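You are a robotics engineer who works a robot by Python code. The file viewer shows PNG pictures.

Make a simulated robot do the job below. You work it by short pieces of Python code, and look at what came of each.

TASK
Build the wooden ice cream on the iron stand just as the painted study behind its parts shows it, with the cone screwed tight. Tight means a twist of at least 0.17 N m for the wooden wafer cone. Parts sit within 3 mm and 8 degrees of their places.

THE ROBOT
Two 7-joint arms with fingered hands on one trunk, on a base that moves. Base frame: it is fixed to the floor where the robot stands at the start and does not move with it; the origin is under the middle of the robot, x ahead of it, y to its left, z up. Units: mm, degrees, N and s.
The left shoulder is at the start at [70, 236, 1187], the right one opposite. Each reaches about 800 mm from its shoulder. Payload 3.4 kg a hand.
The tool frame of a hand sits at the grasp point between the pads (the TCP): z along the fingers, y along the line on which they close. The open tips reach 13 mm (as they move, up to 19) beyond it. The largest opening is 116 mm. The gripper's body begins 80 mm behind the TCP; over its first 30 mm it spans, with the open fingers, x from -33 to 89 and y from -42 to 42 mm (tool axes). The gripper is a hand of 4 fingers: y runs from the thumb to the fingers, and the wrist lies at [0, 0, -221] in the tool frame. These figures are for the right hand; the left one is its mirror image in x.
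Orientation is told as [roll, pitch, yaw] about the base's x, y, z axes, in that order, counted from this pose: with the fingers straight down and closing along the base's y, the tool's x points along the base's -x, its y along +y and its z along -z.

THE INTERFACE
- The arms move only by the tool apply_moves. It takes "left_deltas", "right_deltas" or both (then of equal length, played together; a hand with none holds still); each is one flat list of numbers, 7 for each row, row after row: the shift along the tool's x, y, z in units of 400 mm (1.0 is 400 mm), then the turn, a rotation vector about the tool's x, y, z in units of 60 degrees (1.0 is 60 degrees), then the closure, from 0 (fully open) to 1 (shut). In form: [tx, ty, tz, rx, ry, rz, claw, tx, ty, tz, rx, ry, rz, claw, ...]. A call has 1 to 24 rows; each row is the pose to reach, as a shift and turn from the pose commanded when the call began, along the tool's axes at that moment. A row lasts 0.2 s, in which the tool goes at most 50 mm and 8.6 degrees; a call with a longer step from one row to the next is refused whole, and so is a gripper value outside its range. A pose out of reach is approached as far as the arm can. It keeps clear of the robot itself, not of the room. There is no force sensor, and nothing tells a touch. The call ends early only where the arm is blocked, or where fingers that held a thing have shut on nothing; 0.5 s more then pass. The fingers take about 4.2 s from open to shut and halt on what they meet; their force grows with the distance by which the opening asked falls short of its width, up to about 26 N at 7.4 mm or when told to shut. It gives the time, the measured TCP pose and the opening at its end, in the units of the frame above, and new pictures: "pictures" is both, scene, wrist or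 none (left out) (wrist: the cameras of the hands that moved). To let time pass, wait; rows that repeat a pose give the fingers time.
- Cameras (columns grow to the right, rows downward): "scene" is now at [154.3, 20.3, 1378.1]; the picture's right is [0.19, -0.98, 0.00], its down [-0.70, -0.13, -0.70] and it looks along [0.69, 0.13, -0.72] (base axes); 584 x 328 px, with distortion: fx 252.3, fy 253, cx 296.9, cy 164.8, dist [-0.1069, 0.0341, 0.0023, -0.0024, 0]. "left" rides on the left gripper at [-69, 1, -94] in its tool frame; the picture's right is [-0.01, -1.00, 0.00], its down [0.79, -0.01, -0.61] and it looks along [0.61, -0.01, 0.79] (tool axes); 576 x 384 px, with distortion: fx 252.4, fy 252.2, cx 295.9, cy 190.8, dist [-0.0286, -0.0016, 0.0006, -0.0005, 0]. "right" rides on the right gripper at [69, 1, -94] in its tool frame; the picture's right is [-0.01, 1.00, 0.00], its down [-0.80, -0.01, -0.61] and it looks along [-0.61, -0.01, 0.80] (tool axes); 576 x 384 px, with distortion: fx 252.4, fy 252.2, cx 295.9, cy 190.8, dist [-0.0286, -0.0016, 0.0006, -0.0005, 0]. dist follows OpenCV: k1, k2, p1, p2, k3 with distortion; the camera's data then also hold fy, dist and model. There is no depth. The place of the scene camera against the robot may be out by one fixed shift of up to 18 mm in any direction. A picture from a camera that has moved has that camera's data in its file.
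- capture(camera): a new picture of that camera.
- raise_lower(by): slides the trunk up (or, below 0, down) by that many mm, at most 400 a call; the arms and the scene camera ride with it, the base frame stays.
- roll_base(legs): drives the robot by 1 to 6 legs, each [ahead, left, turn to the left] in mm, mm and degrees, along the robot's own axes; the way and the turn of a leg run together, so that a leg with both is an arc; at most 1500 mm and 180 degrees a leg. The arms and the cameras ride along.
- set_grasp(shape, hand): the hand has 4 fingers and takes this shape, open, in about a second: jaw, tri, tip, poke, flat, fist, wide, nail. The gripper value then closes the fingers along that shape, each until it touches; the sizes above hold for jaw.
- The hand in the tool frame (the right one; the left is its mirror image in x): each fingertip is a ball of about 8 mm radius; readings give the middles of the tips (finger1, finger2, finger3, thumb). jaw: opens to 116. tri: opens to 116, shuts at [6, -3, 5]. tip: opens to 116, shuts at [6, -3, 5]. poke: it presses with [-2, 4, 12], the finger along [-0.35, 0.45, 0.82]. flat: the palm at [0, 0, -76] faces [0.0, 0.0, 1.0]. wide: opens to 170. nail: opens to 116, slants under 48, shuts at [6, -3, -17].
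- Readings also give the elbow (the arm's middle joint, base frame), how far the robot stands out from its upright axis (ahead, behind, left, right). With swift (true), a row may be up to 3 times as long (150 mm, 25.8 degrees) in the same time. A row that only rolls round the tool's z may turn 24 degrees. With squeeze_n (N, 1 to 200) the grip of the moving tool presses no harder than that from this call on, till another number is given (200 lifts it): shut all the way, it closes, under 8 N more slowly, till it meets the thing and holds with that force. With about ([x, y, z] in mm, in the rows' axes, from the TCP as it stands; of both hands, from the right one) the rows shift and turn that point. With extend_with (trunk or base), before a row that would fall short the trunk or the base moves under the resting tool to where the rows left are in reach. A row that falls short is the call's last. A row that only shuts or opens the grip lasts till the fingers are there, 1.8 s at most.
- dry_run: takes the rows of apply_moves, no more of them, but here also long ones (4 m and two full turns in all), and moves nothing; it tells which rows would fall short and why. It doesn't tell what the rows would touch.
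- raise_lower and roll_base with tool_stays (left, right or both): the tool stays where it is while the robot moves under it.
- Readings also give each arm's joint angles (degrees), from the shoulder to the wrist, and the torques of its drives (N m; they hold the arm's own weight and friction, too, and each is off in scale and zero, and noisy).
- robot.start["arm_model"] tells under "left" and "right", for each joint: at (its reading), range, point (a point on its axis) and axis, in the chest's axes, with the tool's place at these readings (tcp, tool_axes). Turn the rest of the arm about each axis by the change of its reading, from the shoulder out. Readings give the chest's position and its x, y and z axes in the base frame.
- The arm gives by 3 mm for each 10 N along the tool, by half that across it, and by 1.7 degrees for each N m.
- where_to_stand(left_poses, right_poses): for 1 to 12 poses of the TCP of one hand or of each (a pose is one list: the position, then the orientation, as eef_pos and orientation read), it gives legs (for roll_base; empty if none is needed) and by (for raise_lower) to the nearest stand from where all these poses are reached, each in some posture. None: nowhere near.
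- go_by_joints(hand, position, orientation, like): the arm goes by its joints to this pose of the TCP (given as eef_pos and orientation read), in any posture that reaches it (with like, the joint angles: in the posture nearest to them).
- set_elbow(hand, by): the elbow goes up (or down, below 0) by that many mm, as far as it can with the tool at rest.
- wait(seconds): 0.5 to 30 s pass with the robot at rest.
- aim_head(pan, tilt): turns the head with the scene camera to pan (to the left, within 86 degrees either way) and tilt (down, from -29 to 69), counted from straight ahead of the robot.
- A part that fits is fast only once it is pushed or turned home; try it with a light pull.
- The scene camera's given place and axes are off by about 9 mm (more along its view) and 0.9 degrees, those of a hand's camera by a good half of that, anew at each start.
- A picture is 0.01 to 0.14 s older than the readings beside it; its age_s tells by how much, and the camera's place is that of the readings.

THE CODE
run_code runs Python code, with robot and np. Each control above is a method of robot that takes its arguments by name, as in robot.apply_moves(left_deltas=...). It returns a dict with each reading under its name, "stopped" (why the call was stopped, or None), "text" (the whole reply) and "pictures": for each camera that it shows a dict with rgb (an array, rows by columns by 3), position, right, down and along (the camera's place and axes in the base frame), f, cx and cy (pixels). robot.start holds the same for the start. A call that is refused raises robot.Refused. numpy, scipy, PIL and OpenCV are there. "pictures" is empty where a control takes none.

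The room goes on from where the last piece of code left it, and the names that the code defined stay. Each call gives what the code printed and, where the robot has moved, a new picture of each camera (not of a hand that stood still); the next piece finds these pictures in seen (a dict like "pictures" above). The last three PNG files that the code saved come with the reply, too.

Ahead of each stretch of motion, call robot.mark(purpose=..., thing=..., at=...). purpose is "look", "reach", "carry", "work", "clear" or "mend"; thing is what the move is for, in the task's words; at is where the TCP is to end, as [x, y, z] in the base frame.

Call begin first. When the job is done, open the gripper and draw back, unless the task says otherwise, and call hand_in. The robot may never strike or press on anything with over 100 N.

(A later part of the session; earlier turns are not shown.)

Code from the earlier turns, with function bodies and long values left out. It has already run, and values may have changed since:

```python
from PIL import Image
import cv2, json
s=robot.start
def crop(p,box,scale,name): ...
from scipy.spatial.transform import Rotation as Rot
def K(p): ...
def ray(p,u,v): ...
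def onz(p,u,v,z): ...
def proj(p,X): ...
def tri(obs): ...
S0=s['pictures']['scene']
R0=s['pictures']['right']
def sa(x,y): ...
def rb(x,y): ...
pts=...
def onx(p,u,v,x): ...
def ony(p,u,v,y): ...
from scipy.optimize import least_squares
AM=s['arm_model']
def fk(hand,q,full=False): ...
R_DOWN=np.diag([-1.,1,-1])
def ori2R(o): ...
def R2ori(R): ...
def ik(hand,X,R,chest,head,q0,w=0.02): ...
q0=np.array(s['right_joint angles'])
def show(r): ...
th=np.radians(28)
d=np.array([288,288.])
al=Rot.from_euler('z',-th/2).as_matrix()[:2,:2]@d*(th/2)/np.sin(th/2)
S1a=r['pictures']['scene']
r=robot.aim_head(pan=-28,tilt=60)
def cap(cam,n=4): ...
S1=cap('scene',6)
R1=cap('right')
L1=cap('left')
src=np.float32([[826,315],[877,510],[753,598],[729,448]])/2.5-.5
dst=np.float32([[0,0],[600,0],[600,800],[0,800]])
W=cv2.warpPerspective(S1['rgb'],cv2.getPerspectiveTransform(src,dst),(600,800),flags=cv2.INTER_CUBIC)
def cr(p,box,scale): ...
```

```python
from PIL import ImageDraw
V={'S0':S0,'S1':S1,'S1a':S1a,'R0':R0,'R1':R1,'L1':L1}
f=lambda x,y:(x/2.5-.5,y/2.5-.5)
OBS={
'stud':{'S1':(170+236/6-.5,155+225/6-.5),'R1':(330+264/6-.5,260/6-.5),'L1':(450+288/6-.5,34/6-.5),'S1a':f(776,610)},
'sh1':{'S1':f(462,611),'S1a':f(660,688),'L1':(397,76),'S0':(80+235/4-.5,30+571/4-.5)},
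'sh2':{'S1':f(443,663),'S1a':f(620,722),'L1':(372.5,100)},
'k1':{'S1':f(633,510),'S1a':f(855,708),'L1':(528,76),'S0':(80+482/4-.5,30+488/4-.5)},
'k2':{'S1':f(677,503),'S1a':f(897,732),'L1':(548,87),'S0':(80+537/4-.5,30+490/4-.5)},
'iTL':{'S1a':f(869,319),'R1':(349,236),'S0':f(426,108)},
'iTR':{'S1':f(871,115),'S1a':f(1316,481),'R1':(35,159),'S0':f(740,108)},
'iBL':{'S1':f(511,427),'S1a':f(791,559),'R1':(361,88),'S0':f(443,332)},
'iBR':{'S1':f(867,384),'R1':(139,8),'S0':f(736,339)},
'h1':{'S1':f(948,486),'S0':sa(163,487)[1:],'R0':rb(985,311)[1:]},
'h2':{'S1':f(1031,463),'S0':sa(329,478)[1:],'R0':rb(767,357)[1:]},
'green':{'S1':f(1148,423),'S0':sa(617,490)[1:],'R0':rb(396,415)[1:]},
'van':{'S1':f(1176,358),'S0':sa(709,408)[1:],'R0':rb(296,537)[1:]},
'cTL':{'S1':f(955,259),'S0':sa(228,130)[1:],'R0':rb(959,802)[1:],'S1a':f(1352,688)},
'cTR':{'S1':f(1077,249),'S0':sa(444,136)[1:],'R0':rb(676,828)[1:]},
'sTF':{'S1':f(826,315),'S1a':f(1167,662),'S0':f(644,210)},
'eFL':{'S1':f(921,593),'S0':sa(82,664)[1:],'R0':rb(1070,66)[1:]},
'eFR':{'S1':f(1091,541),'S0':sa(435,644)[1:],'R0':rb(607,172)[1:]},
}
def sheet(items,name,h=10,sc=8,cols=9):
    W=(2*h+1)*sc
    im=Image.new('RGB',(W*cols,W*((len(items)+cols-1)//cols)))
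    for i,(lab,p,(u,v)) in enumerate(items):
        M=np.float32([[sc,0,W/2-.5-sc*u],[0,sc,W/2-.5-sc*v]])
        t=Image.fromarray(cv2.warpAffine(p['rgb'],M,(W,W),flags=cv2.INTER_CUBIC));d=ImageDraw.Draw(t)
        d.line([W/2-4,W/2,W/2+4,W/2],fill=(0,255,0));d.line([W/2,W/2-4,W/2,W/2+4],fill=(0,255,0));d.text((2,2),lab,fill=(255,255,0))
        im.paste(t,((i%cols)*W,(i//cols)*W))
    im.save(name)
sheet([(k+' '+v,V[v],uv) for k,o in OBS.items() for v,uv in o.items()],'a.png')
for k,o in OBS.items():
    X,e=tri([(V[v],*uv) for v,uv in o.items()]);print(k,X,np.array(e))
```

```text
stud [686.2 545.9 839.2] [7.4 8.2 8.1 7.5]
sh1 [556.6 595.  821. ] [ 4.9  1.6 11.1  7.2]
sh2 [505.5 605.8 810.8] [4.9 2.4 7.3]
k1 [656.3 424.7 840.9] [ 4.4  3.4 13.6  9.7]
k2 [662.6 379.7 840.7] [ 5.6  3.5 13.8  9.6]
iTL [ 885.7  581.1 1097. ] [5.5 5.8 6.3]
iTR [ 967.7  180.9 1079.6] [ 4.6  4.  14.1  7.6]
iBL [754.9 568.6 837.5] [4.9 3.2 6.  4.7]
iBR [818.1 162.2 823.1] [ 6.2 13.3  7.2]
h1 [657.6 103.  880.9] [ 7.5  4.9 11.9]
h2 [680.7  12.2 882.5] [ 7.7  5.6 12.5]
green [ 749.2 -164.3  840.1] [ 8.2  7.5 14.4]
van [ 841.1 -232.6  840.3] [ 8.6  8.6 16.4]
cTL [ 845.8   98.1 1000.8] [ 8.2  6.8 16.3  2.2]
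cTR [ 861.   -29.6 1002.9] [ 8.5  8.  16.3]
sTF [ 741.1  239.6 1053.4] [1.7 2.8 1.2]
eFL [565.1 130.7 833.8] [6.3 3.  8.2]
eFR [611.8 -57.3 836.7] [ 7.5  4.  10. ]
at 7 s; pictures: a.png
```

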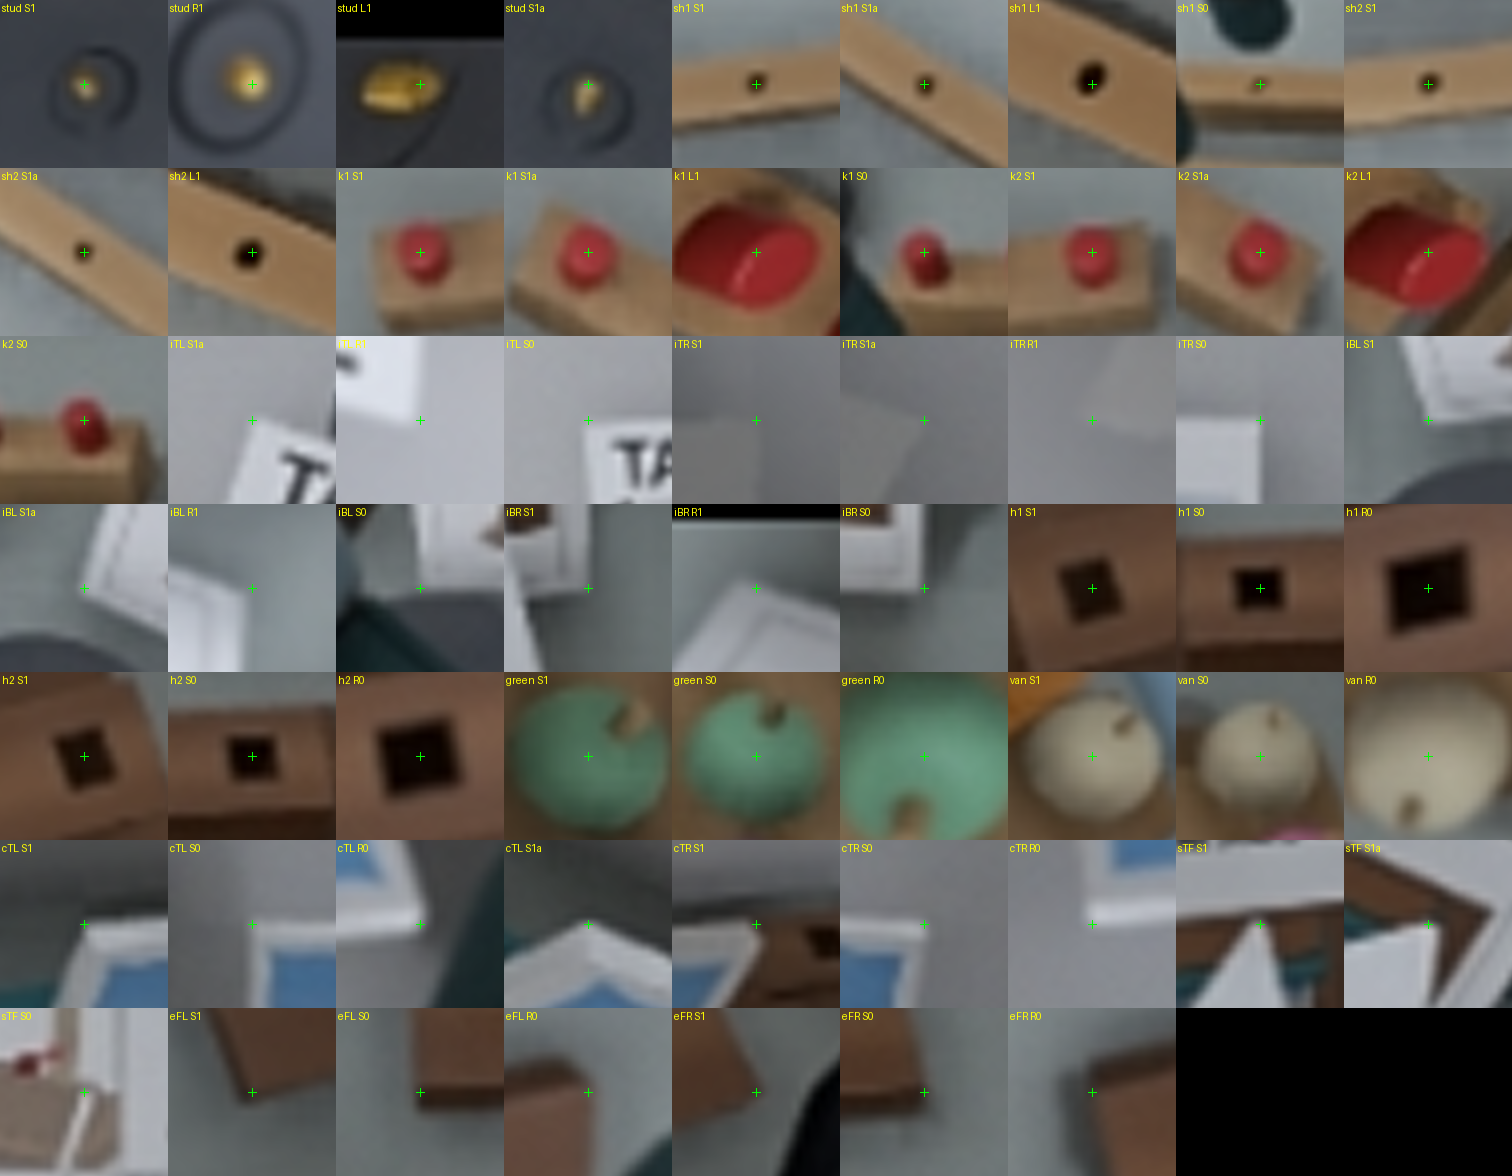

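```python
def adj(k,v,du,dv):
    u,w=OBS[k][v];OBS[k][v]=(u+du,w+dv)
adj('sh1','L1',0,-.7);adj('sh2','L1',-.4,.3);adj('k1','L1',2.4,1.3);adj('k2','L1',2.5,1.7);adj('k1','S0',-.3,-.8);adj('k2','S0',-.2,-1);
adj('iTL','R1',-.3,.4);adj('iBL','R1',-.7,.7);adj('iBR','R1',-1.7,-1.2);adj('iBL','S1a',-.4,.7);adj('iBR','S1',0,.6);adj('iBR','S0',0,.5)
adj('stud','L1',.4,0);adj('sTF','S1a',1.2,-.2);adj('iTR','S1a',0,.6)
for k in ('eFL','eFR'): OBS.pop(k)
def corr(p,c,e=None):
    A=np.stack([p['right'],p['down'],p['along']],1)
    U,_,Vt=np.linalg.svd(A);A=U@Vt
    if e is not None: c=c+e
    q=dict(p);q['position']=p['position']+A@c[:3]
    B=A@Rot.from_rotvec(np.radians(c[3:])).as_matrix()
    q['right'],q['down'],q['along']=B.T
    return q
CAL={c:np.zeros(6) for c in 'SRL'}
def bundle(verbose=True):
    ks=list(OBS);vs=list(V)
    X0=np.array([tri([(corr(V[v],CAL[v[0]]),*uv) for v,uv in OBS[k].items()])[0] for k in ks])
    sig={'S':np.array([7,7,10,.6,.6,.6]),'R':np.array([2.5,2.5,4,.35,.35,.35]),'L':np.array([2.5,2.5,4,.35,.35,.35])}
    sv=np.array([.7,.7,.7,.08,.08,.08])
    idx={v:[i for i,k in enumerate(ks) if v in OBS[k]] for v in vs}
    uvs={v:np.array([OBS[ks[i]][v] for i in idx[v]]) for v in vs}
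    def un(x): return {c:x[6*i:6*i+6] for i,c in enumerate('SRL')},x[18:18+6*len(vs)].reshape(-1,6),x[18+6*len(vs):].reshape(-1,3)
    def fn(x):
        C,E,X=un(x);res=[]
        for j,v in enumerate(vs):
            if idx[v]: res.append(((proj(corr(V[v],C[v[0]],E[j]),X[idx[v]])-uvs[v])/.4).ravel())
        res+= [C[c]/sig[c] for c in 'SRL']+[(E/sv).ravel()]
        return np.concatenate(res)
    r=least_squares(fn,np.r_[CAL['S'],CAL['R'],CAL['L'],np.zeros(6*len(vs)),X0.ravel()],loss='soft_l1',f_scale=2)
    C,E,X=un(r.x);cov=np.linalg.inv(r.jac.T@r.jac);sd=un(np.sqrt(np.diag(cov)))
    for c in C:
        CAL[c]=C[c];print(c,np.round(C[c],2).tolist(),np.round(sd[0][c],2).tolist())
    VC={v:corr(V[v],C[v[0]],E[j]) for j,v in enumerate(vs)}
    P=dict(zip(ks,X))
    if verbose:
      for i,k in enumerate(ks): print(k,X[i],sd[2][i],{v:round(float(np.linalg.norm(proj(VC[v],X[i])[0]-uv)),1) for v,uv in OBS[k].items()})
    return VC,P
VC,P=bundle()
for k,(a,b) in pts.items():
    print(k,*tri([(VC['S0'],*sa(*a)[1:]),(VC['R0'],*rb(*b)[1:])]))
crop(S1,(420,105,510,205),9,'a.png')
```

```text
S [-0.91, 3.01, 12.26, -0.77, -0.56, -0.09] [2.34, 2.75, 2.6, 0.21, 0.17, 0.16]
R [-0.82, -0.26, 2.83, -0.38, -0.12, 0.34] [2.11, 2.07, 2.74, 0.24, 0.23, 0.17]
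L [2.22, 0.39, -0.16, -0.08, 0.34, 0.26] [2.29, 2.17, 2.94, 0.29, 0.27, 0.3]
stud [682.3 546.4 839.9] [2.3 2.  3.1] {'S1': 1.1, 'R1': 0.1, 'L1': 0.1, 'S1a': 0.7}
sh1 [550.2 594.5 816.5] [2.  1.9 3.3] {'S1': 0.1, 'S1a': 0.2, 'L1': 0.0, 'S0': 0.2}
sh2 [500.3 603.8 814.8] [2.  1.9 3.5] {'S1': 0.2, 'S1a': 0.3, 'L1': 0.1}
k1 [647.6 425.6 843.1] [2.2 2.1 3.1] {'S1': 0.3, 'S1a': 0.0, 'L1': 0.1, 'S0': 0.3}
k2 [653.5 381.6 843.9] [2.3 2.1 3.2] {'S1': 0.2, 'S1a': 0.3, 'L1': 0.1, 'S0': 0.3}
iTL [ 908.1  602.8 1066. ] [3.7 3.3 4. ] {'S1a': 0.5, 'R1': 0.1, 'S0': 0.5}
iTR [ 966.7  186.5 1064.1] [3.  2.7 3.4] {'S1': 0.2, 'S1a': 0.4, 'R1': 0.2, 'S0': 0.2}
iBL [759.3 582.4 806.4] [2.7 2.5 4.1] {'S1': 0.8, 'S1a': 0.3, 'R1': 0.2, 'S0': 0.6}
iBR [815.3 166.  804.5] [3.  2.6 3.5] {'S1': 0.2, 'R1': 0.2, 'S0': 0.3}
h1 [661.3 109.1 863.2] [2.5 2.4 3.1] {'S1': 0.2, 'S0': 0.2, 'R0': 0.1}
h2 [686.   16.8 862.6] [2.8 2.5 3.3] {'S1': 0.1, 'S0': 0.1, 'R0': 0.1}
green [ 756.9 -163.4  816.8] [3.7 2.9 4. ] {'S1': 0.1, 'S0': 0.3, 'R0': 0.2}
van [ 848.6 -231.7  818.3] [4.5 3.4 4.4] {'S1': 0.2, 'S0': 0.2, 'R0': 0.1}
cTL [849.  103.5 985.4] [2.7 2.6 3.1] {'S1': 0.5, 'S0': 0.4, 'R0': 0.0, 'S1a': 0.3}
cTR [864.5 -25.3 987.5] [3.3 2.7 3.3] {'S1': 0.2, 'S0': 0.3, 'R0': 0.1}
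sTF [ 741.9  245.4 1035.6] [2.6 2.3 3.3] {'S1': 0.2, 'S1a': 0.5, 'S0': 0.6}
cherry [ 629.7 -217.4  818.9] [0.1666991437362506, 0.16669914373625028]
board FL [ 597.2 -134.6  803.2] [0.6653533088342207, 0.6653533088342442]
board FR [ 618.8 -298.1  807.4] [0.11516848486842081, 0.11516848486841373]
board BL [865.2 -98.4 802. ] [0.6142342023149998, 0.614234202315014]
purple [ 671.5 -157.8  817.5] [0.07317901627398321, 0.07317901627393111]
brown [ 685.8 -235.7  821.2] [0.6310576196838459, 0.6310576196838946]
green [ 751.2 -161.8  823.2] [0.2975167637250212, 0.29751676372499414]
pink [ 756.6 -237.6  830. ] [0.7328953711871223, 0.7328953711870654]
van [ 842.  -229.3  824.4] [0.28759772581272147, 0.28759772581271076]
conetop [ 832.9 -140.6  912.4] [0.6974095976203865, 0.6974095976203657]
conebot [ 822.8 -138.5  817.5] [1.34307834959673, 1.3430783495967344]
hole1 [660.8 108.9 863.4] [0.3882001099805651, 0.38820010998059357]
hole2 [684.9  16.6 863.8] [0.11770083576642096, 0.11770083576634038]
canvas TL [849.1 103.8 984.3] [0.13893484294559638, 0.13893484294540864]
canvasTR [863.5 -25.2 987.2] [0.008639020513465798, 0.008639020513457031]
at 7 s; pictures: a.png
```

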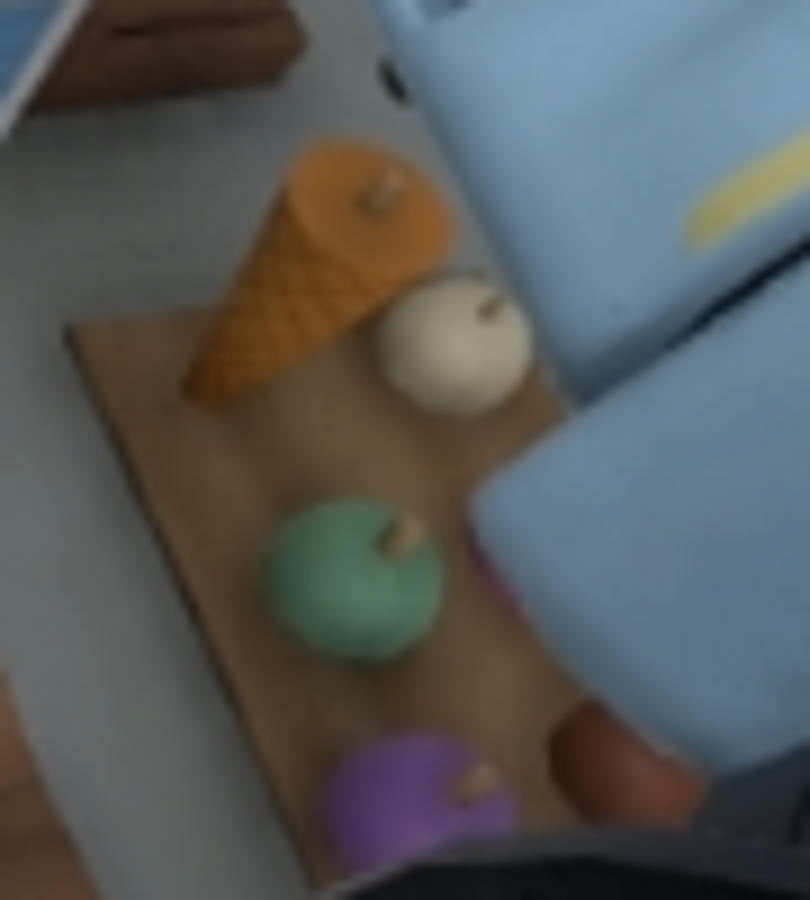

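```python
from scipy.interpolate import PchipInterpolator
CMD={'right':[np.array([749.45,433.25,1230.8]),ori2R([0,0.05,27.5])],'left':[np.array([494.9,751.0,1141.4]),ori2R(r['left_orientation'])]}
CLAW={'right':0.,'left':0.}
LOG=[]
def mkrows(hand,poses):
    p0,R0_=CMD[hand];out=[]
    for p,R,c in poses:
        out+=list(R0_.T@(np.array(p)-p0)/400)+list(np.degrees(Rot.from_matrix(R0_.T@R).as_rotvec())/60)+[float(np.clip(c,0,1))]
    return [float(x) for x in out]
def play(poses,hand='right',dry=False,quiet=False,**kw):
    rows=mkrows(hand,poses)
    if dry:
        d=robot.dry_run(**{hand+'_deltas':rows});print(d['text']);return d
    r=robot.apply_moves(**{hand+'_deltas':rows},**kw)
    CMD[hand]=[np.array(poses[-1][0],float),poses[-1][1]];CLAW[hand]=poses[-1][2]
    LOG.append((hand,CMD[hand][0].copy(),CMD[hand][1].copy(),{k:v for k,v in r.items() if k!='pictures'}))
    if r['stopped']: print('STOPPED',r['stopped'],r['text'])
    if not quiet: print('t',r['time'],'pos',r[hand+'_eef_pos'],'err',np.array(r[hand+'_eef_pos'])-CMD[hand][0],'ori',r[hand+'_orientation'],'cmd',R2ori(CMD[hand][1]),'w',r[hand+'_grip_width'],'\n  q',r[hand+'_joint angles'],'tau',r[hand+'_joint torques'])
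    return r
def path(wps,R=None,claw=None,hand='right',vmax=46,wmax=8.2,rv=None,n=None,cspan=(0,.8)):
    p0,R0_=CMD[hand];W=np.vstack([p0]+[np.array(w,float) for w in wps])
    d=np.r_[0,np.cumsum(np.linalg.norm(np.diff(W,axis=0),axis=1)+1e-6)]
    dense=PchipInterpolator(d,W)(np.linspace(0,d[-1],400))
    L=np.r_[0,np.cumsum(np.linalg.norm(np.diff(dense,axis=0),axis=1)+1e-9)]
    if rv is None: rv=np.zeros(3) if R is None else Rot.from_matrix(R0_.T@R).as_rotvec()
    c0=CLAW[hand];c1=c0 if claw is None else claw
    for N in range(n or 1,60):
        k=np.arange(N);v=np.minimum(np.minimum(k+1,N-k)/3.,1);sv=np.cumsum(v)/v.sum();m=v.max()/v.sum()
        if m*L[-1]<=vmax and m*np.degrees(np.linalg.norm(rv))<=wmax: break
    return [(np.array([np.interp(u*L[-1],L,dense[:,j]) for j in range(3)]),R0_@Rot.from_rotvec(rv*u).as_matrix(),c0+(c1-c0)*float(np.clip(((i+1)/N-cspan[0])/(cspan[1]-cspan[0]),0,1))) for i,u in enumerate(sv)]
def Y(y): return ori2R([0,0,y])
def cl(w): return 1-w/116.
ps=path([[790,200,1150],[825,-50,1075],[838,-142,985]],Y(35),cl(66))
print(len(ps));d=play(ps,dry=True)
```

```text
17
every row is in reach
right fingertips at the last pose, as now bent (base frame): [[784.0, -100.0, 981.0], [815.0, -78.0, 981.0], [891.0, -186.0, 981.0], [860.0, -208.0, 981.0]]
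at 7 s; pictures: scene
```

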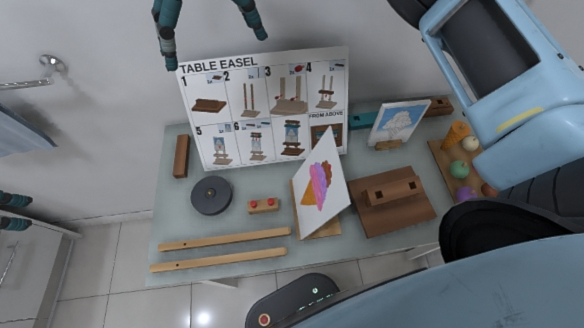

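```python
robot.mark(purpose='reach',thing='wooden wafer cone',at=[838,-142,900])
r=play(ps);print(r['right_fingertips'],r['right_elbow'],r['chest position'])
R2=cap('right');S2=cap('scene');r2=r
crop(R2,(0,0,576,384),2.5,'a.png')
```

```text
t 11.7 pos [838.0, -142.3, 984.7] err [ 0.  -0.3 -0.3] ori [0.0, 0.0, 35.1] cmd [ 0.  0. 35.] w 66.8 
  q [86.0, 106.5, -101.0, 87.2, 92.0, -75.1, -117.2] tau [2.47, 1.55, 9.58, -0.4, 0.08, 0.0, 0.01]
[[19.1, 41.3, 4.7], [-18.9, 40.8, 5.0], [-19.4, -40.9, 5.1], [19.1, -41.1, 5.0]] [538.4, -154.1, 1287.0] [292.6, 285.5, 1285.5]
at 12 s; pictures: scene, right, a.png
```

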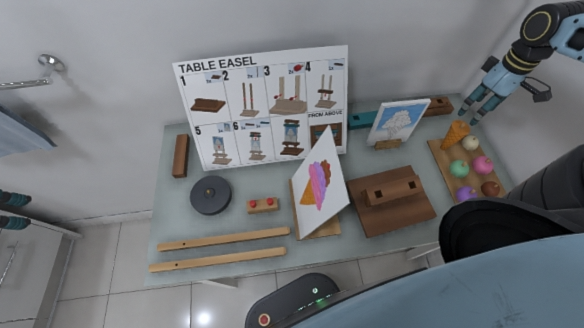

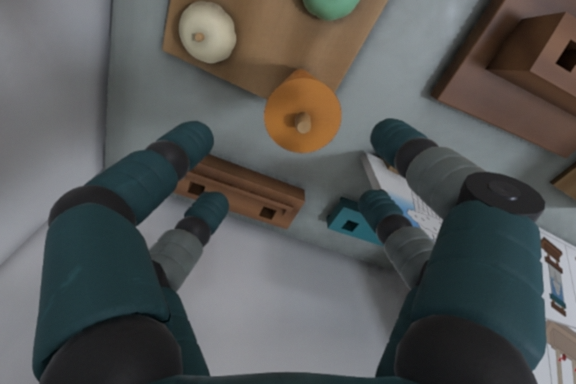

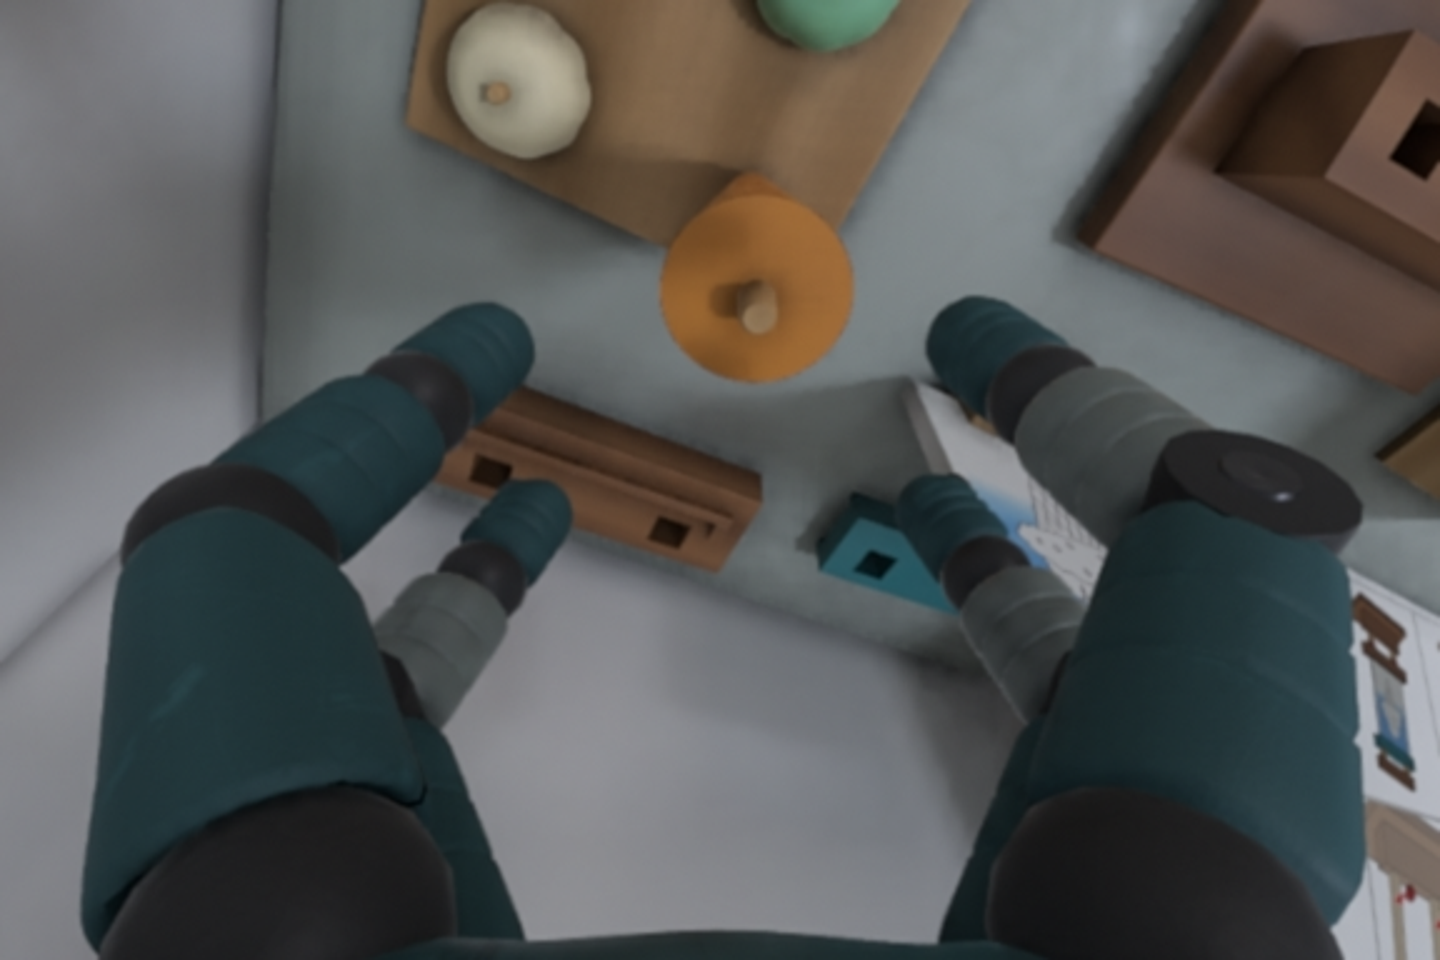

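```python
def circ(c,rad,n=60,ax=(0,0,1)):
    ax=np.array(ax,float);ax/=np.linalg.norm(ax);a=np.cross(ax,[1,.01,0.02]);a/=np.linalg.norm(a);b=np.cross(ax,a)
    t=np.linspace(0,2*np.pi,n,endpoint=False);return np.array(c)+rad*(np.outer(np.cos(t),a)+np.outer(np.sin(t),b))
def sph(p,c,rad,n=40):
    v=np.array(c)-p['position'];D=np.linalg.norm(v)
    return circ(np.array(c)-v/D*rad**2/D,rad*np.sqrt(1-rad**2/D**2),n,v)
def over(p,sets,box,sc,gamma=1.0):
    a=cr(p,box,sc)
    if gamma!=1: a=(255*(a/255.)**gamma).astype(np.uint8)
    im=Image.fromarray(a);d=ImageDraw.Draw(im);cols=[(0,255,0),(255,0,0),(255,255,0),(0,255,255),(255,0,255)]
    for i,Xs in enumerate(sets):
        for u,v in proj(p,Xs):
            x=(u+.5-box[0])*sc;y=(v+.5-box[1])*sc;d.ellipse([x-1,y-1,x+1,y+1],fill=cols[i%5])
    return np.array(im)
def save(a,n): Image.fromarray(a).save(n)
def toolcam(p,r,hand='right'):
    R=ori2R(r[hand+'_orientation']);q=dict(p);q['position']=R.T@(p['position']-np.array(r[hand+'_eef_pos']))
    for k in('right','down','along'): q[k]=R.T@p[k]
    return q
for p,rr in((R0,s),(R2,r2)):
    t=toolcam(p,rr);print(t['position'],np.round(t['right'],4).tolist(),np.round(t['along'],4).tolist())
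T2=corr(toolcam(R2,r2),CAL['R']);T0=corr(toolcam(R0,s),CAL['R'])
tips=lambda y:[(19,y,5),(-19,y,5),(-19,-y,5),(19,-y,5)]
save(np.vstack([over(T2,[sph(T2,c,8) for c in tips(41)],(100,100,500,240),4,.7),over(T0,[sph(T0,c,8) for c in tips(66)],(100,100,500,240),4,.7)]),'a.png')
crop(R2,(150,0,370,170),6,'b.png')
crop(S2,(420,70,530,210),8,'c.png')
```

```text
[ 69.8   2.2 -95.2] [-0.009, 1.0, -0.0006] [-0.6065, -0.0049, 0.7951]
[ 70.1   0.5 -94.9] [-0.0091, 0.9999, 0.0] [-0.608, -0.0056, 0.7939]
at 12 s; pictures: a.png, b.png, c.png
```

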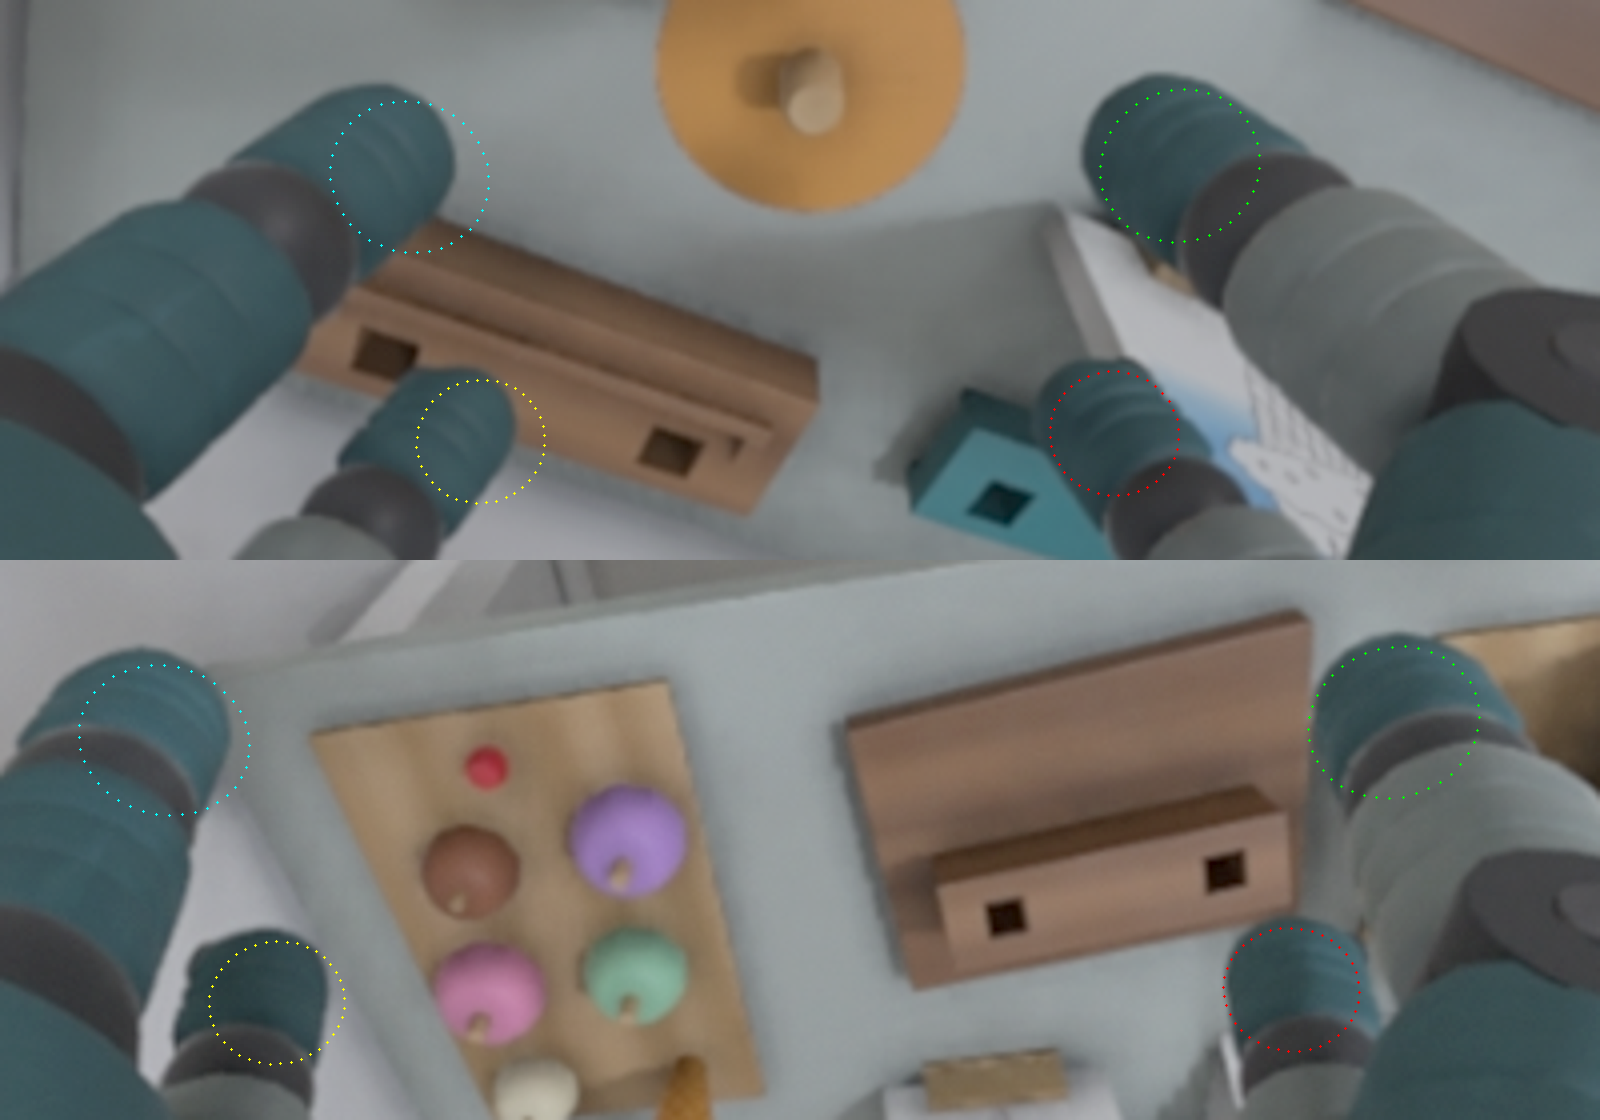

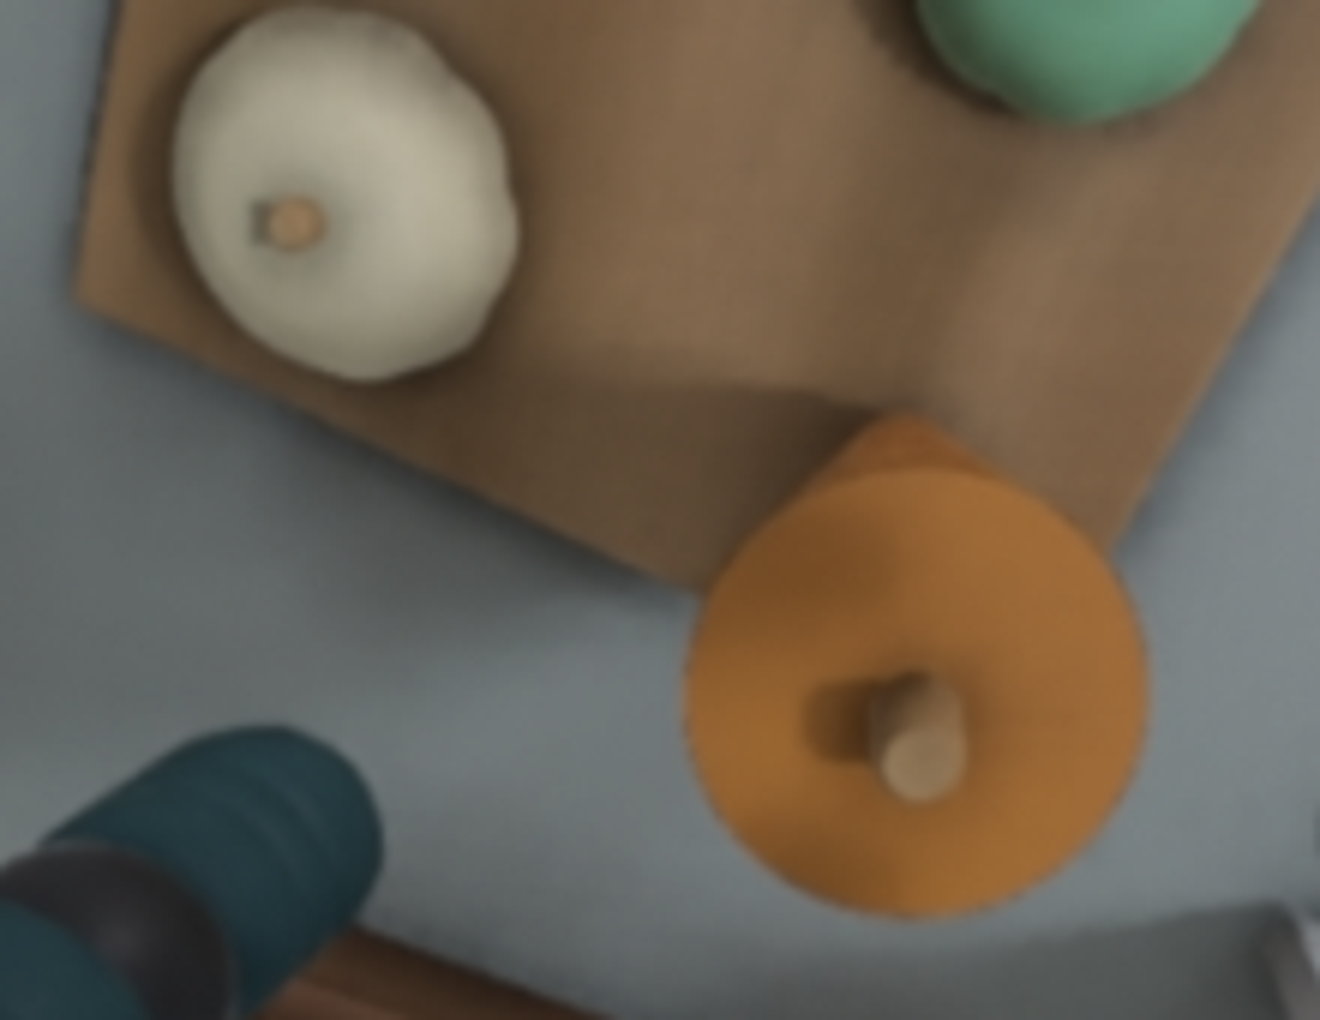

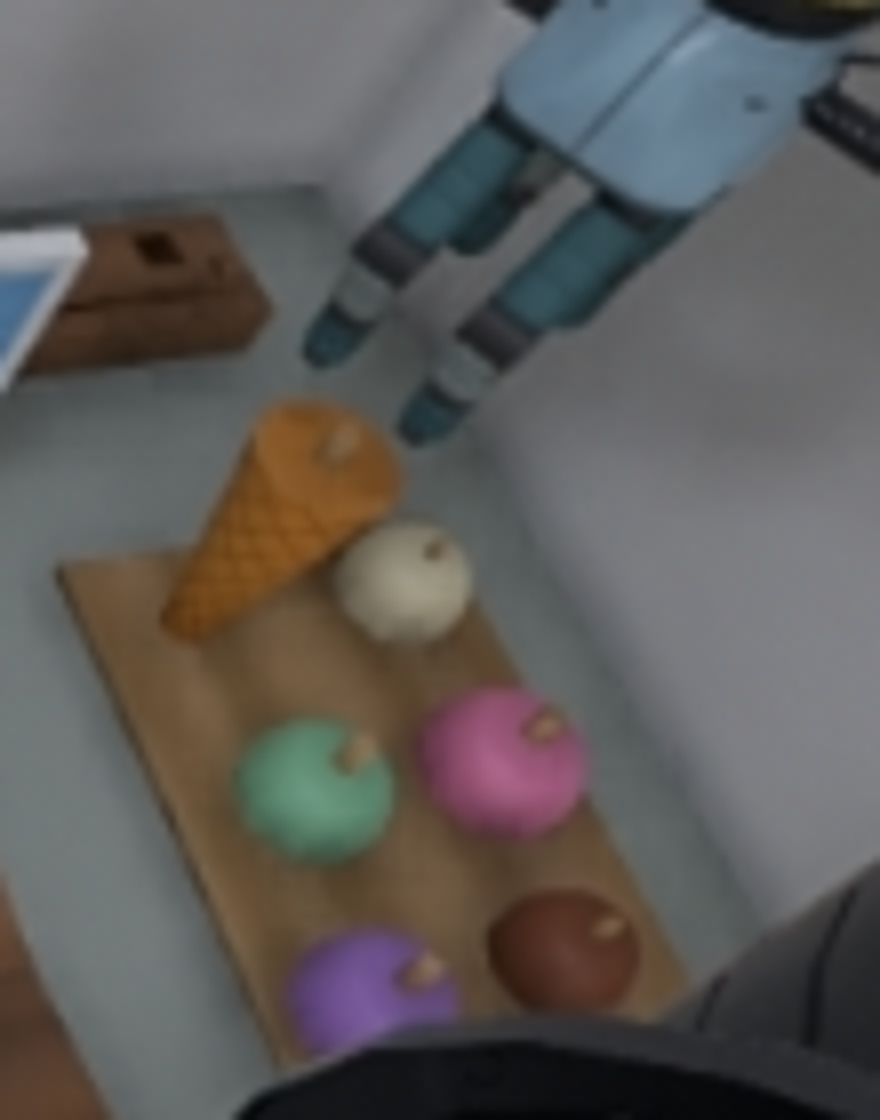

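```python
from scipy.ndimage import map_coordinates, gaussian_filter1d
TN=dict(R2);TN['position']=np.array([69.45,1.1,-94.45]);a=np.array([-0.6072,-0.0052,0.7945]);b=np.array([-0.009,1,-0.0003]);a/=np.linalg.norm(a);b-=a*(a@b);b/=np.linalg.norm(b)
TN['along'],TN['right'],TN['down']=a,b,np.cross(a,b)
def fuse(p,r):
    R=ori2R(r['right_orientation']);A=np.stack([p['right'],p['down'],p['along']],1);N=np.stack([TN['right'],TN['down'],TN['along']],1)
    U,_,Vt=np.linalg.svd(A@N.T+R);R=U@Vt
    t=(np.array(r['right_eef_pos'])+p['position']-R@TN['position'])/2
    q=dict(p);q['position']=t+R@TN['position'];q['right'],q['down'],q['along']=(R@N).T;q['tcp']=t;q['R']=R
    return q
V['R0']=fuse(R0,s);V['R1']=fuse(R1,{'right_orientation':[0,0.1,27.5],'right_eef_pos':[749.45,433.25,1230.8]});V['R2']=fuse(R2,r2);V['S2']=S2
g=lambda x,y:(100+x/4-.5,100+y/4-.5)
FT=np.array(tips(41)+tips(66),float);FU=np.array([g(1162,152),g(1098,421),g(451,428),g(375,160),g(1398,149),g(1294,420),g(260,431),g(145,164)])
def edges(p,Xs,h=4,sig=.6):
    uv=proj(p,Xs);t=np.roll(uv,-1,0)-np.roll(uv,1,0);n=np.stack([t[:,1],-t[:,0]],1);n/=np.linalg.norm(n,axis=1)[:,None]
    ss=np.arange(-h-2,h+2.01,.25);Q=uv[:,None]+n[:,None]*ss[None,:,None]
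    I=np.stack([map_coordinates(p['rgb'][...,c].astype(float),[Q[...,1],Q[...,0]],order=1,mode='nearest') for c in range(3)],-1)
    G=np.linalg.norm(gaussian_filter1d(I,sig*4,axis=1,order=1),axis=2)*4;G[:,np.abs(ss)>h]=0
    j=G.argmax(1);return uv+n*ss[j][:,None],n,G.max(1)
def fitcurve(p,fun,x0,mask=None,hs=(6,3,2),gmin=2):
    x=np.array(x0,float)
    for h in hs:
        e,n,G=edges(p,fun(x),h);m=(G>gmin)&(e[:,1]>2)
        if mask is not None: m&=mask(e)
        o=least_squares(lambda x:((proj(p,fun(x))-e)*n).sum(1)[m],x,loss='cauchy',f_scale=.4);x=o.x
    return x,float(np.median(np.abs(o.fun))),int(m.sum())
OBS['rim']={}
for v,uv in {'R2':(302.5,115),'R0':rb(436,655)[1:],'S2':(420+328/8-.5,70+460/8-.5)}.items():
    p=corr(V[v],CAL['R' if v[0]=='R' else 'S']);c=onz(p,*uv,908)
    x,e,n=fitcurve(p,lambda x:circ([x[0],x[1],908],x[2]),[c[0],c[1],27],hs=(3,2,1.5));print(v,x,e,n)
    OBS['rim'][v]=tuple(proj(p,[x[0],x[1],908])[0])
b2=lambda x,y:(150+x/6-.5,y/6-.5);c2=lambda x,y:(420+x/8-.5,70+y/8-.5)
OBS['conepeg']={'R2':b2(921,762),'S2':c2(346,436),'R0':rb(433,676)[1:]}
OBS['vanpeg']={'R2':b2(291,225),'S2':c2(441,543),'R0':rb(286,569)[1:]}
OBS['boardBL']={'S2':c2(60,563),'R0':rb(524,533)[1:],'S0':sa(506,385)[1:]}
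OBS['h2']['R2']=(570,56)
OBS.pop('van');OBS['h2'].pop('R2')
OBS['bh2']={'R2':f(491,471),'S2':c2(156,247),'R0':rb(414,709)[1:]}
OBS['bh1']={'R2':f(669,532),'R0':rb(553,693)[1:]}
OBS['th']={'R2':f(876,564),'S2':f(891,296),'S0':sa(205,261)[1:]}
for k in OBS:
    if 'S1' in OBS[k]: OBS[k]['S2']=OBS[k].pop('S1')
V.pop('S1')
def bundle(verbose=True):
    ks=list(OBS);vs=list(V)
    X0=np.array([tri([(corr(V[v],CAL[v[0]]),*uv) for v,uv in OBS[k].items()])[0] for k in ks])
    sig={'S':np.array([7,7,10,.6,.6,.6]),'R':np.array([2.5,2.5,4,.35,.35,.35]),'L':np.array([2.5,2.5,4,.35,.35,.35])}
    sv=np.array([[.45,.45,.45,.06,.06,.06] if v[0]=='R' else [.7,.7,.7,.08,.08,.08] for v in vs])
    idx={v:[i for i,k in enumerate(ks) if v in OBS[k]] for v in vs}
    uvs={v:np.array([OBS[ks[i]][v] for i in idx[v]]) for v in vs}
    def un(x): return {c:x[6*i:6*i+6] for i,c in enumerate('SRL')},x[18:18+6*len(vs)].reshape(-1,6),x[18+6*len(vs):].reshape(-1,3)
    def fn(x):
        C,E,X=un(x);res=[]
        for j,v in enumerate(vs):
            if idx[v]: res.append(((proj(corr(V[v],C[v[0]],E[j]),X[idx[v]])-uvs[v])/.4).ravel())
        res+= [C[c]/sig[c] for c in 'SRL']+[(E/sv).ravel(),((proj(corr(TN,C['R']),FT)-FU)/2.).ravel()]
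        return np.concatenate(res)
    r=least_squares(fn,np.r_[CAL['S'],CAL['R'],CAL['L'],np.zeros(6*len(vs)),X0.ravel()],loss='soft_l1',f_scale=2)
    C,E,X=un(r.x);cov=np.linalg.inv(r.jac.T@r.jac);sd=un(np.sqrt(np.diag(cov)))
    for c in C:
        CAL[c]=C[c];print(c,np.round(C[c],2).tolist(),np.round(sd[0][c],2).tolist())
    VC={v:corr(V[v],C[v[0]],E[j]) for j,v in enumerate(vs)}
    P=dict(zip(ks,X))
    for i,k in enumerate(ks):
        if verbose is True or k in verbose: print(k,X[i],sd[2][i],{v:round(float(np.linalg.norm(proj(VC[v],X[i])[0]-uv)),1) for v,uv in OBS[k].items()})
    return VC,P
VC,P=bundle()
sheet([(k+' '+v,V[v],uv) for k,o in list(OBS.items())[-7:] for v,uv in o.items()],'a.png')
```

```text
R2 [ 835.2 -139.7   26.8] 0.04887703700445799 60
R0 [ 839.7 -141.7   26.9] 0.2234518743106164 60
S2 [ 838.4 -143.7   26.3] 0.2451936628613386 60
S [-3.57, 1.11, 12.63, -0.97, -0.53, -0.08] [1.85, 2.2, 1.25, 0.18, 0.14, 0.11]
R [0.96, 1.39, 4.49, -0.22, -0.02, 0.21] [0.5, 0.44, 0.64, 0.14, 0.14, 0.11]
L [1.25, 0.12, -0.04, -0.06, 0.23, 0.17] [2.05, 2.02, 2.59, 0.28, 0.25, 0.26]
stud [681.8 548.2 838.6] [1.2 1.2 2.1] {'R1': 0.1, 'L1': 0.1, 'S1a': 0.7, 'S2': 1.0}
sh1 [549.5 596.3 815.3] [1.2 1.3 2.2] {'S1a': 0.4, 'L1': 0.0, 'S0': 0.3, 'S2': 0.1}
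sh2 [499.5 605.8 813.8] [1.3 1.3 2.5] {'S1a': 0.2, 'L1': 0.1, 'S2': 0.3}
k1 [647.  427.3 841.5] [1.2 1.1 2.1] {'S1a': 0.1, 'L1': 0.1, 'S0': 0.4, 'S2': 0.2}
k2 [652.9 383.2 842.2] [1.3 1.1 2.1] {'S1a': 0.4, 'L1': 0.1, 'S0': 0.4, 'S2': 0.3}
iTL [ 909.6  606.  1063. ] [2.8 2.4 2.9] {'S1a': 0.4, 'R1': 0.0, 'S0': 0.6}
iTR [ 969.   187.5 1060.9] [1.9 1.3 1.6] {'S1a': 0.5, 'R1': 0.4, 'S0': 0.5, 'S2': 0.6}
iBL [758.8 584.5 804.2] [1.6 1.6 3. ] {'S1a': 0.3, 'R1': 0.2, 'S0': 0.5, 'S2': 1.0}
iBR [815.7 167.3 801.7] [1.6 1.2 2.1] {'R1': 0.1, 'S0': 0.2, 'S2': 0.0}
h1 [660.9 110.7 862.3] [1.2 1.  1.7] {'S0': 0.3, 'R0': 0.2, 'S2': 0.1}
h2 [685.4  18.6 861.8] [1.4 1.  1.9] {'S0': 0.1, 'R0': 0.1, 'S2': 0.1}
green [ 756.1 -160.9  816.2] [2.2 1.3 2.7] {'S0': 0.4, 'R0': 0.1, 'S2': 0.4}
cTL [847.9 105.1 984.5] [1.3 0.9 1.3] {'S0': 0.5, 'R0': 0.1, 'S1a': 0.3, 'S2': 0.4}
cTR [862.8 -23.1 986.7] [1.9 0.9 1.6] {'S0': 0.3, 'R0': 0.1, 'S2': 0.1}
sTF [ 741.7  246.8 1034.2] [1.9 1.1 2. ] {'S1a': 0.6, 'S0': 0.7, 'S2': 0.4}
rim [ 834.9 -137.8  911. ] [0.8 0.7 1.6] {'R2': 0.0, 'R0': 0.1, 'S2': 0.2}
conepeg [ 835.  -137.4  923.4] [0.8 0.7 1.6] {'R2': 0.1, 'S2': 0.0, 'R0': 0.5}
vanpeg [ 847.6 -229.8  842.1] [1.  0.9 2.2] {'R2': 0.1, 'S2': 0.5, 'R0': 0.1}
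boardBL [864.7 -96.5 801.2] [2.7 1.3 2.8] {'S2': 0.5, 'R0': 0.3, 'S0': 0.1}
bh2 [1014.2 -174.4  821.3] [2.3 1.  2.8] {'R2': 0.4, 'S2': 0.7, 'R0': 0.4}
bh1 [997.3 -79.1 822.7] [2.6 1.4 3. ] {'R2': 0.1, 'R0': 0.3}
th [1009.9  103.   736.2] [1.8 1.7 2.4] {'R2': 0.3, 'S2': 0.8, 'S0': 11.5}
at 12 s; pictures: a.png
```

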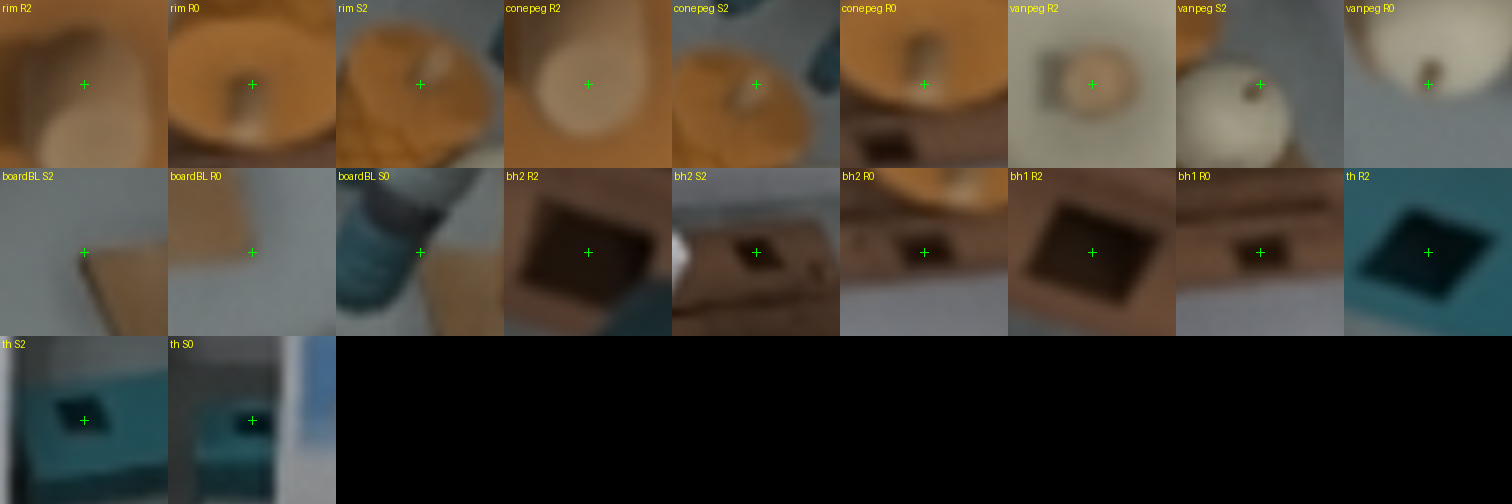

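```python
OBS.pop('th')
OBS['pinkpeg']={'S2':c2(551,718),'R0':rb(236,472)[1:],'S0':sa(757,460)[1:]}
OBS['purppeg']={'S2':c2(430,963),'R0':rb(378,320)[1:],'S0':sa(632,554)[1:]}
OBS['brownpeg']={'S2':c2(616,922),'R0':rb(217,345)[1:]}
OBS['cherry']={'S0':sa(729,662)[1:],'R0':rb(247,207)[1:]}
VC,P=bundle(['stud','rim','conepeg','vanpeg','pinkpeg','purppeg','brownpeg','cherry','boardBL'])
zr=P['rim'][2]
x,e,n=fitcurve(VC['R2'],lambda x:circ([x[0],x[1],zr],x[2]),[835,-138,26]);print(x,e,n)
c=P['rim']
sets=[circ(c,x[2],30),circ([c[0],c[1],801],8,16),circ(P['conepeg'],4.5,12)]
save(np.hstack([over(VC['S2'],sets,(430,105,490,165),9,.7),over(VC['R0'],sets,(240,215,300,275),9,.7),over(VC['R2'],sets,(258,63,348,153),6,.7)]),'a.png')
for k,z in (('pink',822),('purp',821),('brown',818),('van',818)):
  for v in ('R0','S2','S0'):
    c=P[k+'peg'];print(k,v,fitcurve(VC[v],lambda x:sph(VC[v],[c[0],x[0],x[1]],x[2]),[c[1],z,27],hs=(2,1.5)))
```

```text
S [-3.09, 1.58, 12.75, -0.93, -0.55, -0.05] [1.82, 2.2, 1.18, 0.18, 0.14, 0.11]
R [1.12, 1.48, 4.44, -0.17, -0.07, 0.22] [0.5, 0.44, 0.64, 0.14, 0.14, 0.11]
L [1.55, 0.31, 0.05, -0.09, 0.25, 0.22] [2.08, 2.02, 2.6, 0.28, 0.25, 0.27]
stud [681.5 547.7 839.4] [1.2 1.1 2. ] {'R1': 0.1, 'L1': 0.1, 'S1a': 0.7, 'S2': 1.0}
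rim [ 834.8 -138.   910.8] [0.8 0.7 1.6] {'R2': 0.0, 'R0': 0.1, 'S2': 0.3}
conepeg [ 834.9 -137.6  923.3] [0.8 0.7 1.5] {'R2': 0.1, 'S2': 0.1, 'R0': 0.4}
vanpeg [ 847.4 -230.2  841.9] [1.  0.9 2.2] {'R2': 0.2, 'S2': 0.5, 'R0': 0.2}
boardBL [864.2 -96.5 801.4] [2.6 1.3 2.7] {'S2': 0.5, 'R0': 0.3, 'S0': 0.0}
pinkpeg [ 769.8 -241.7  844.7] [2.2 1.6 2.7] {'S2': 0.1, 'R0': 0.1, 'S0': 0.1}
purppeg [ 673.3 -157.   847.2] [1.7 1.2 2.4] {'S2': 0.2, 'R0': 0.1, 'S0': 0.2}
brownpeg [ 689.2 -235.   843.4] [1.9 1.7 3. ] {'S2': 0.1, 'R0': 0.1}
cherry [ 632.4 -217.   814.1] [3.9 2.5 6.1] {'S0': 0.1, 'R0': 0.1}
[ 834.8 -138.    26.3] 0.014599597789643811 60
pink R0 (array([-240. ,  821.1,   23.7]), 0.512964807218365, 40)
pink S2 (array([-245.7,  813. ,   25.1]), 0.43687746795630344, 40)
pink S0 (array([-239.5,  820.9,   22.9]), 0.5441781007522974, 40)
purp R0 (array([-156.3,  813.5,   26.6]), 0.20960414896711937, 40)
purp S2 (array([-157. ,  817. ,   23.4]), 0.29153638556714834, 40)
purp S0 (array([-155.8,  816.4,   24.3]), 0.2227788027661149, 40)
code12:7: RuntimeWarning: invalid value encountered in sqrt
  return circ(np.array(c)-v/D*rad**2/D,rad*np.sqrt(1-rad**2/D**2),n,v)
brown R0 (array([-235.2,  816.2,   23.5]), 0.12316451441804788, 40)
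brown S2 (array([-233.3,  817.5,   23. ]), 0.13449138854815199, 40)
brown S0 (array([-236.1,  814.8,   23.3]), 0.27895453527103364, 40)
van R0 (array([-228.9,  816.5,   22.6]), 0.38696545208693334, 40)
van S2 (array([-229.8,  815.6,   22.5]), 0.14919254530487594, 40)
van S0 (array([-228.7,  817.9,   21.8]), 0.2379690258034292, 40)
at 12 s; pictures: a.png
```

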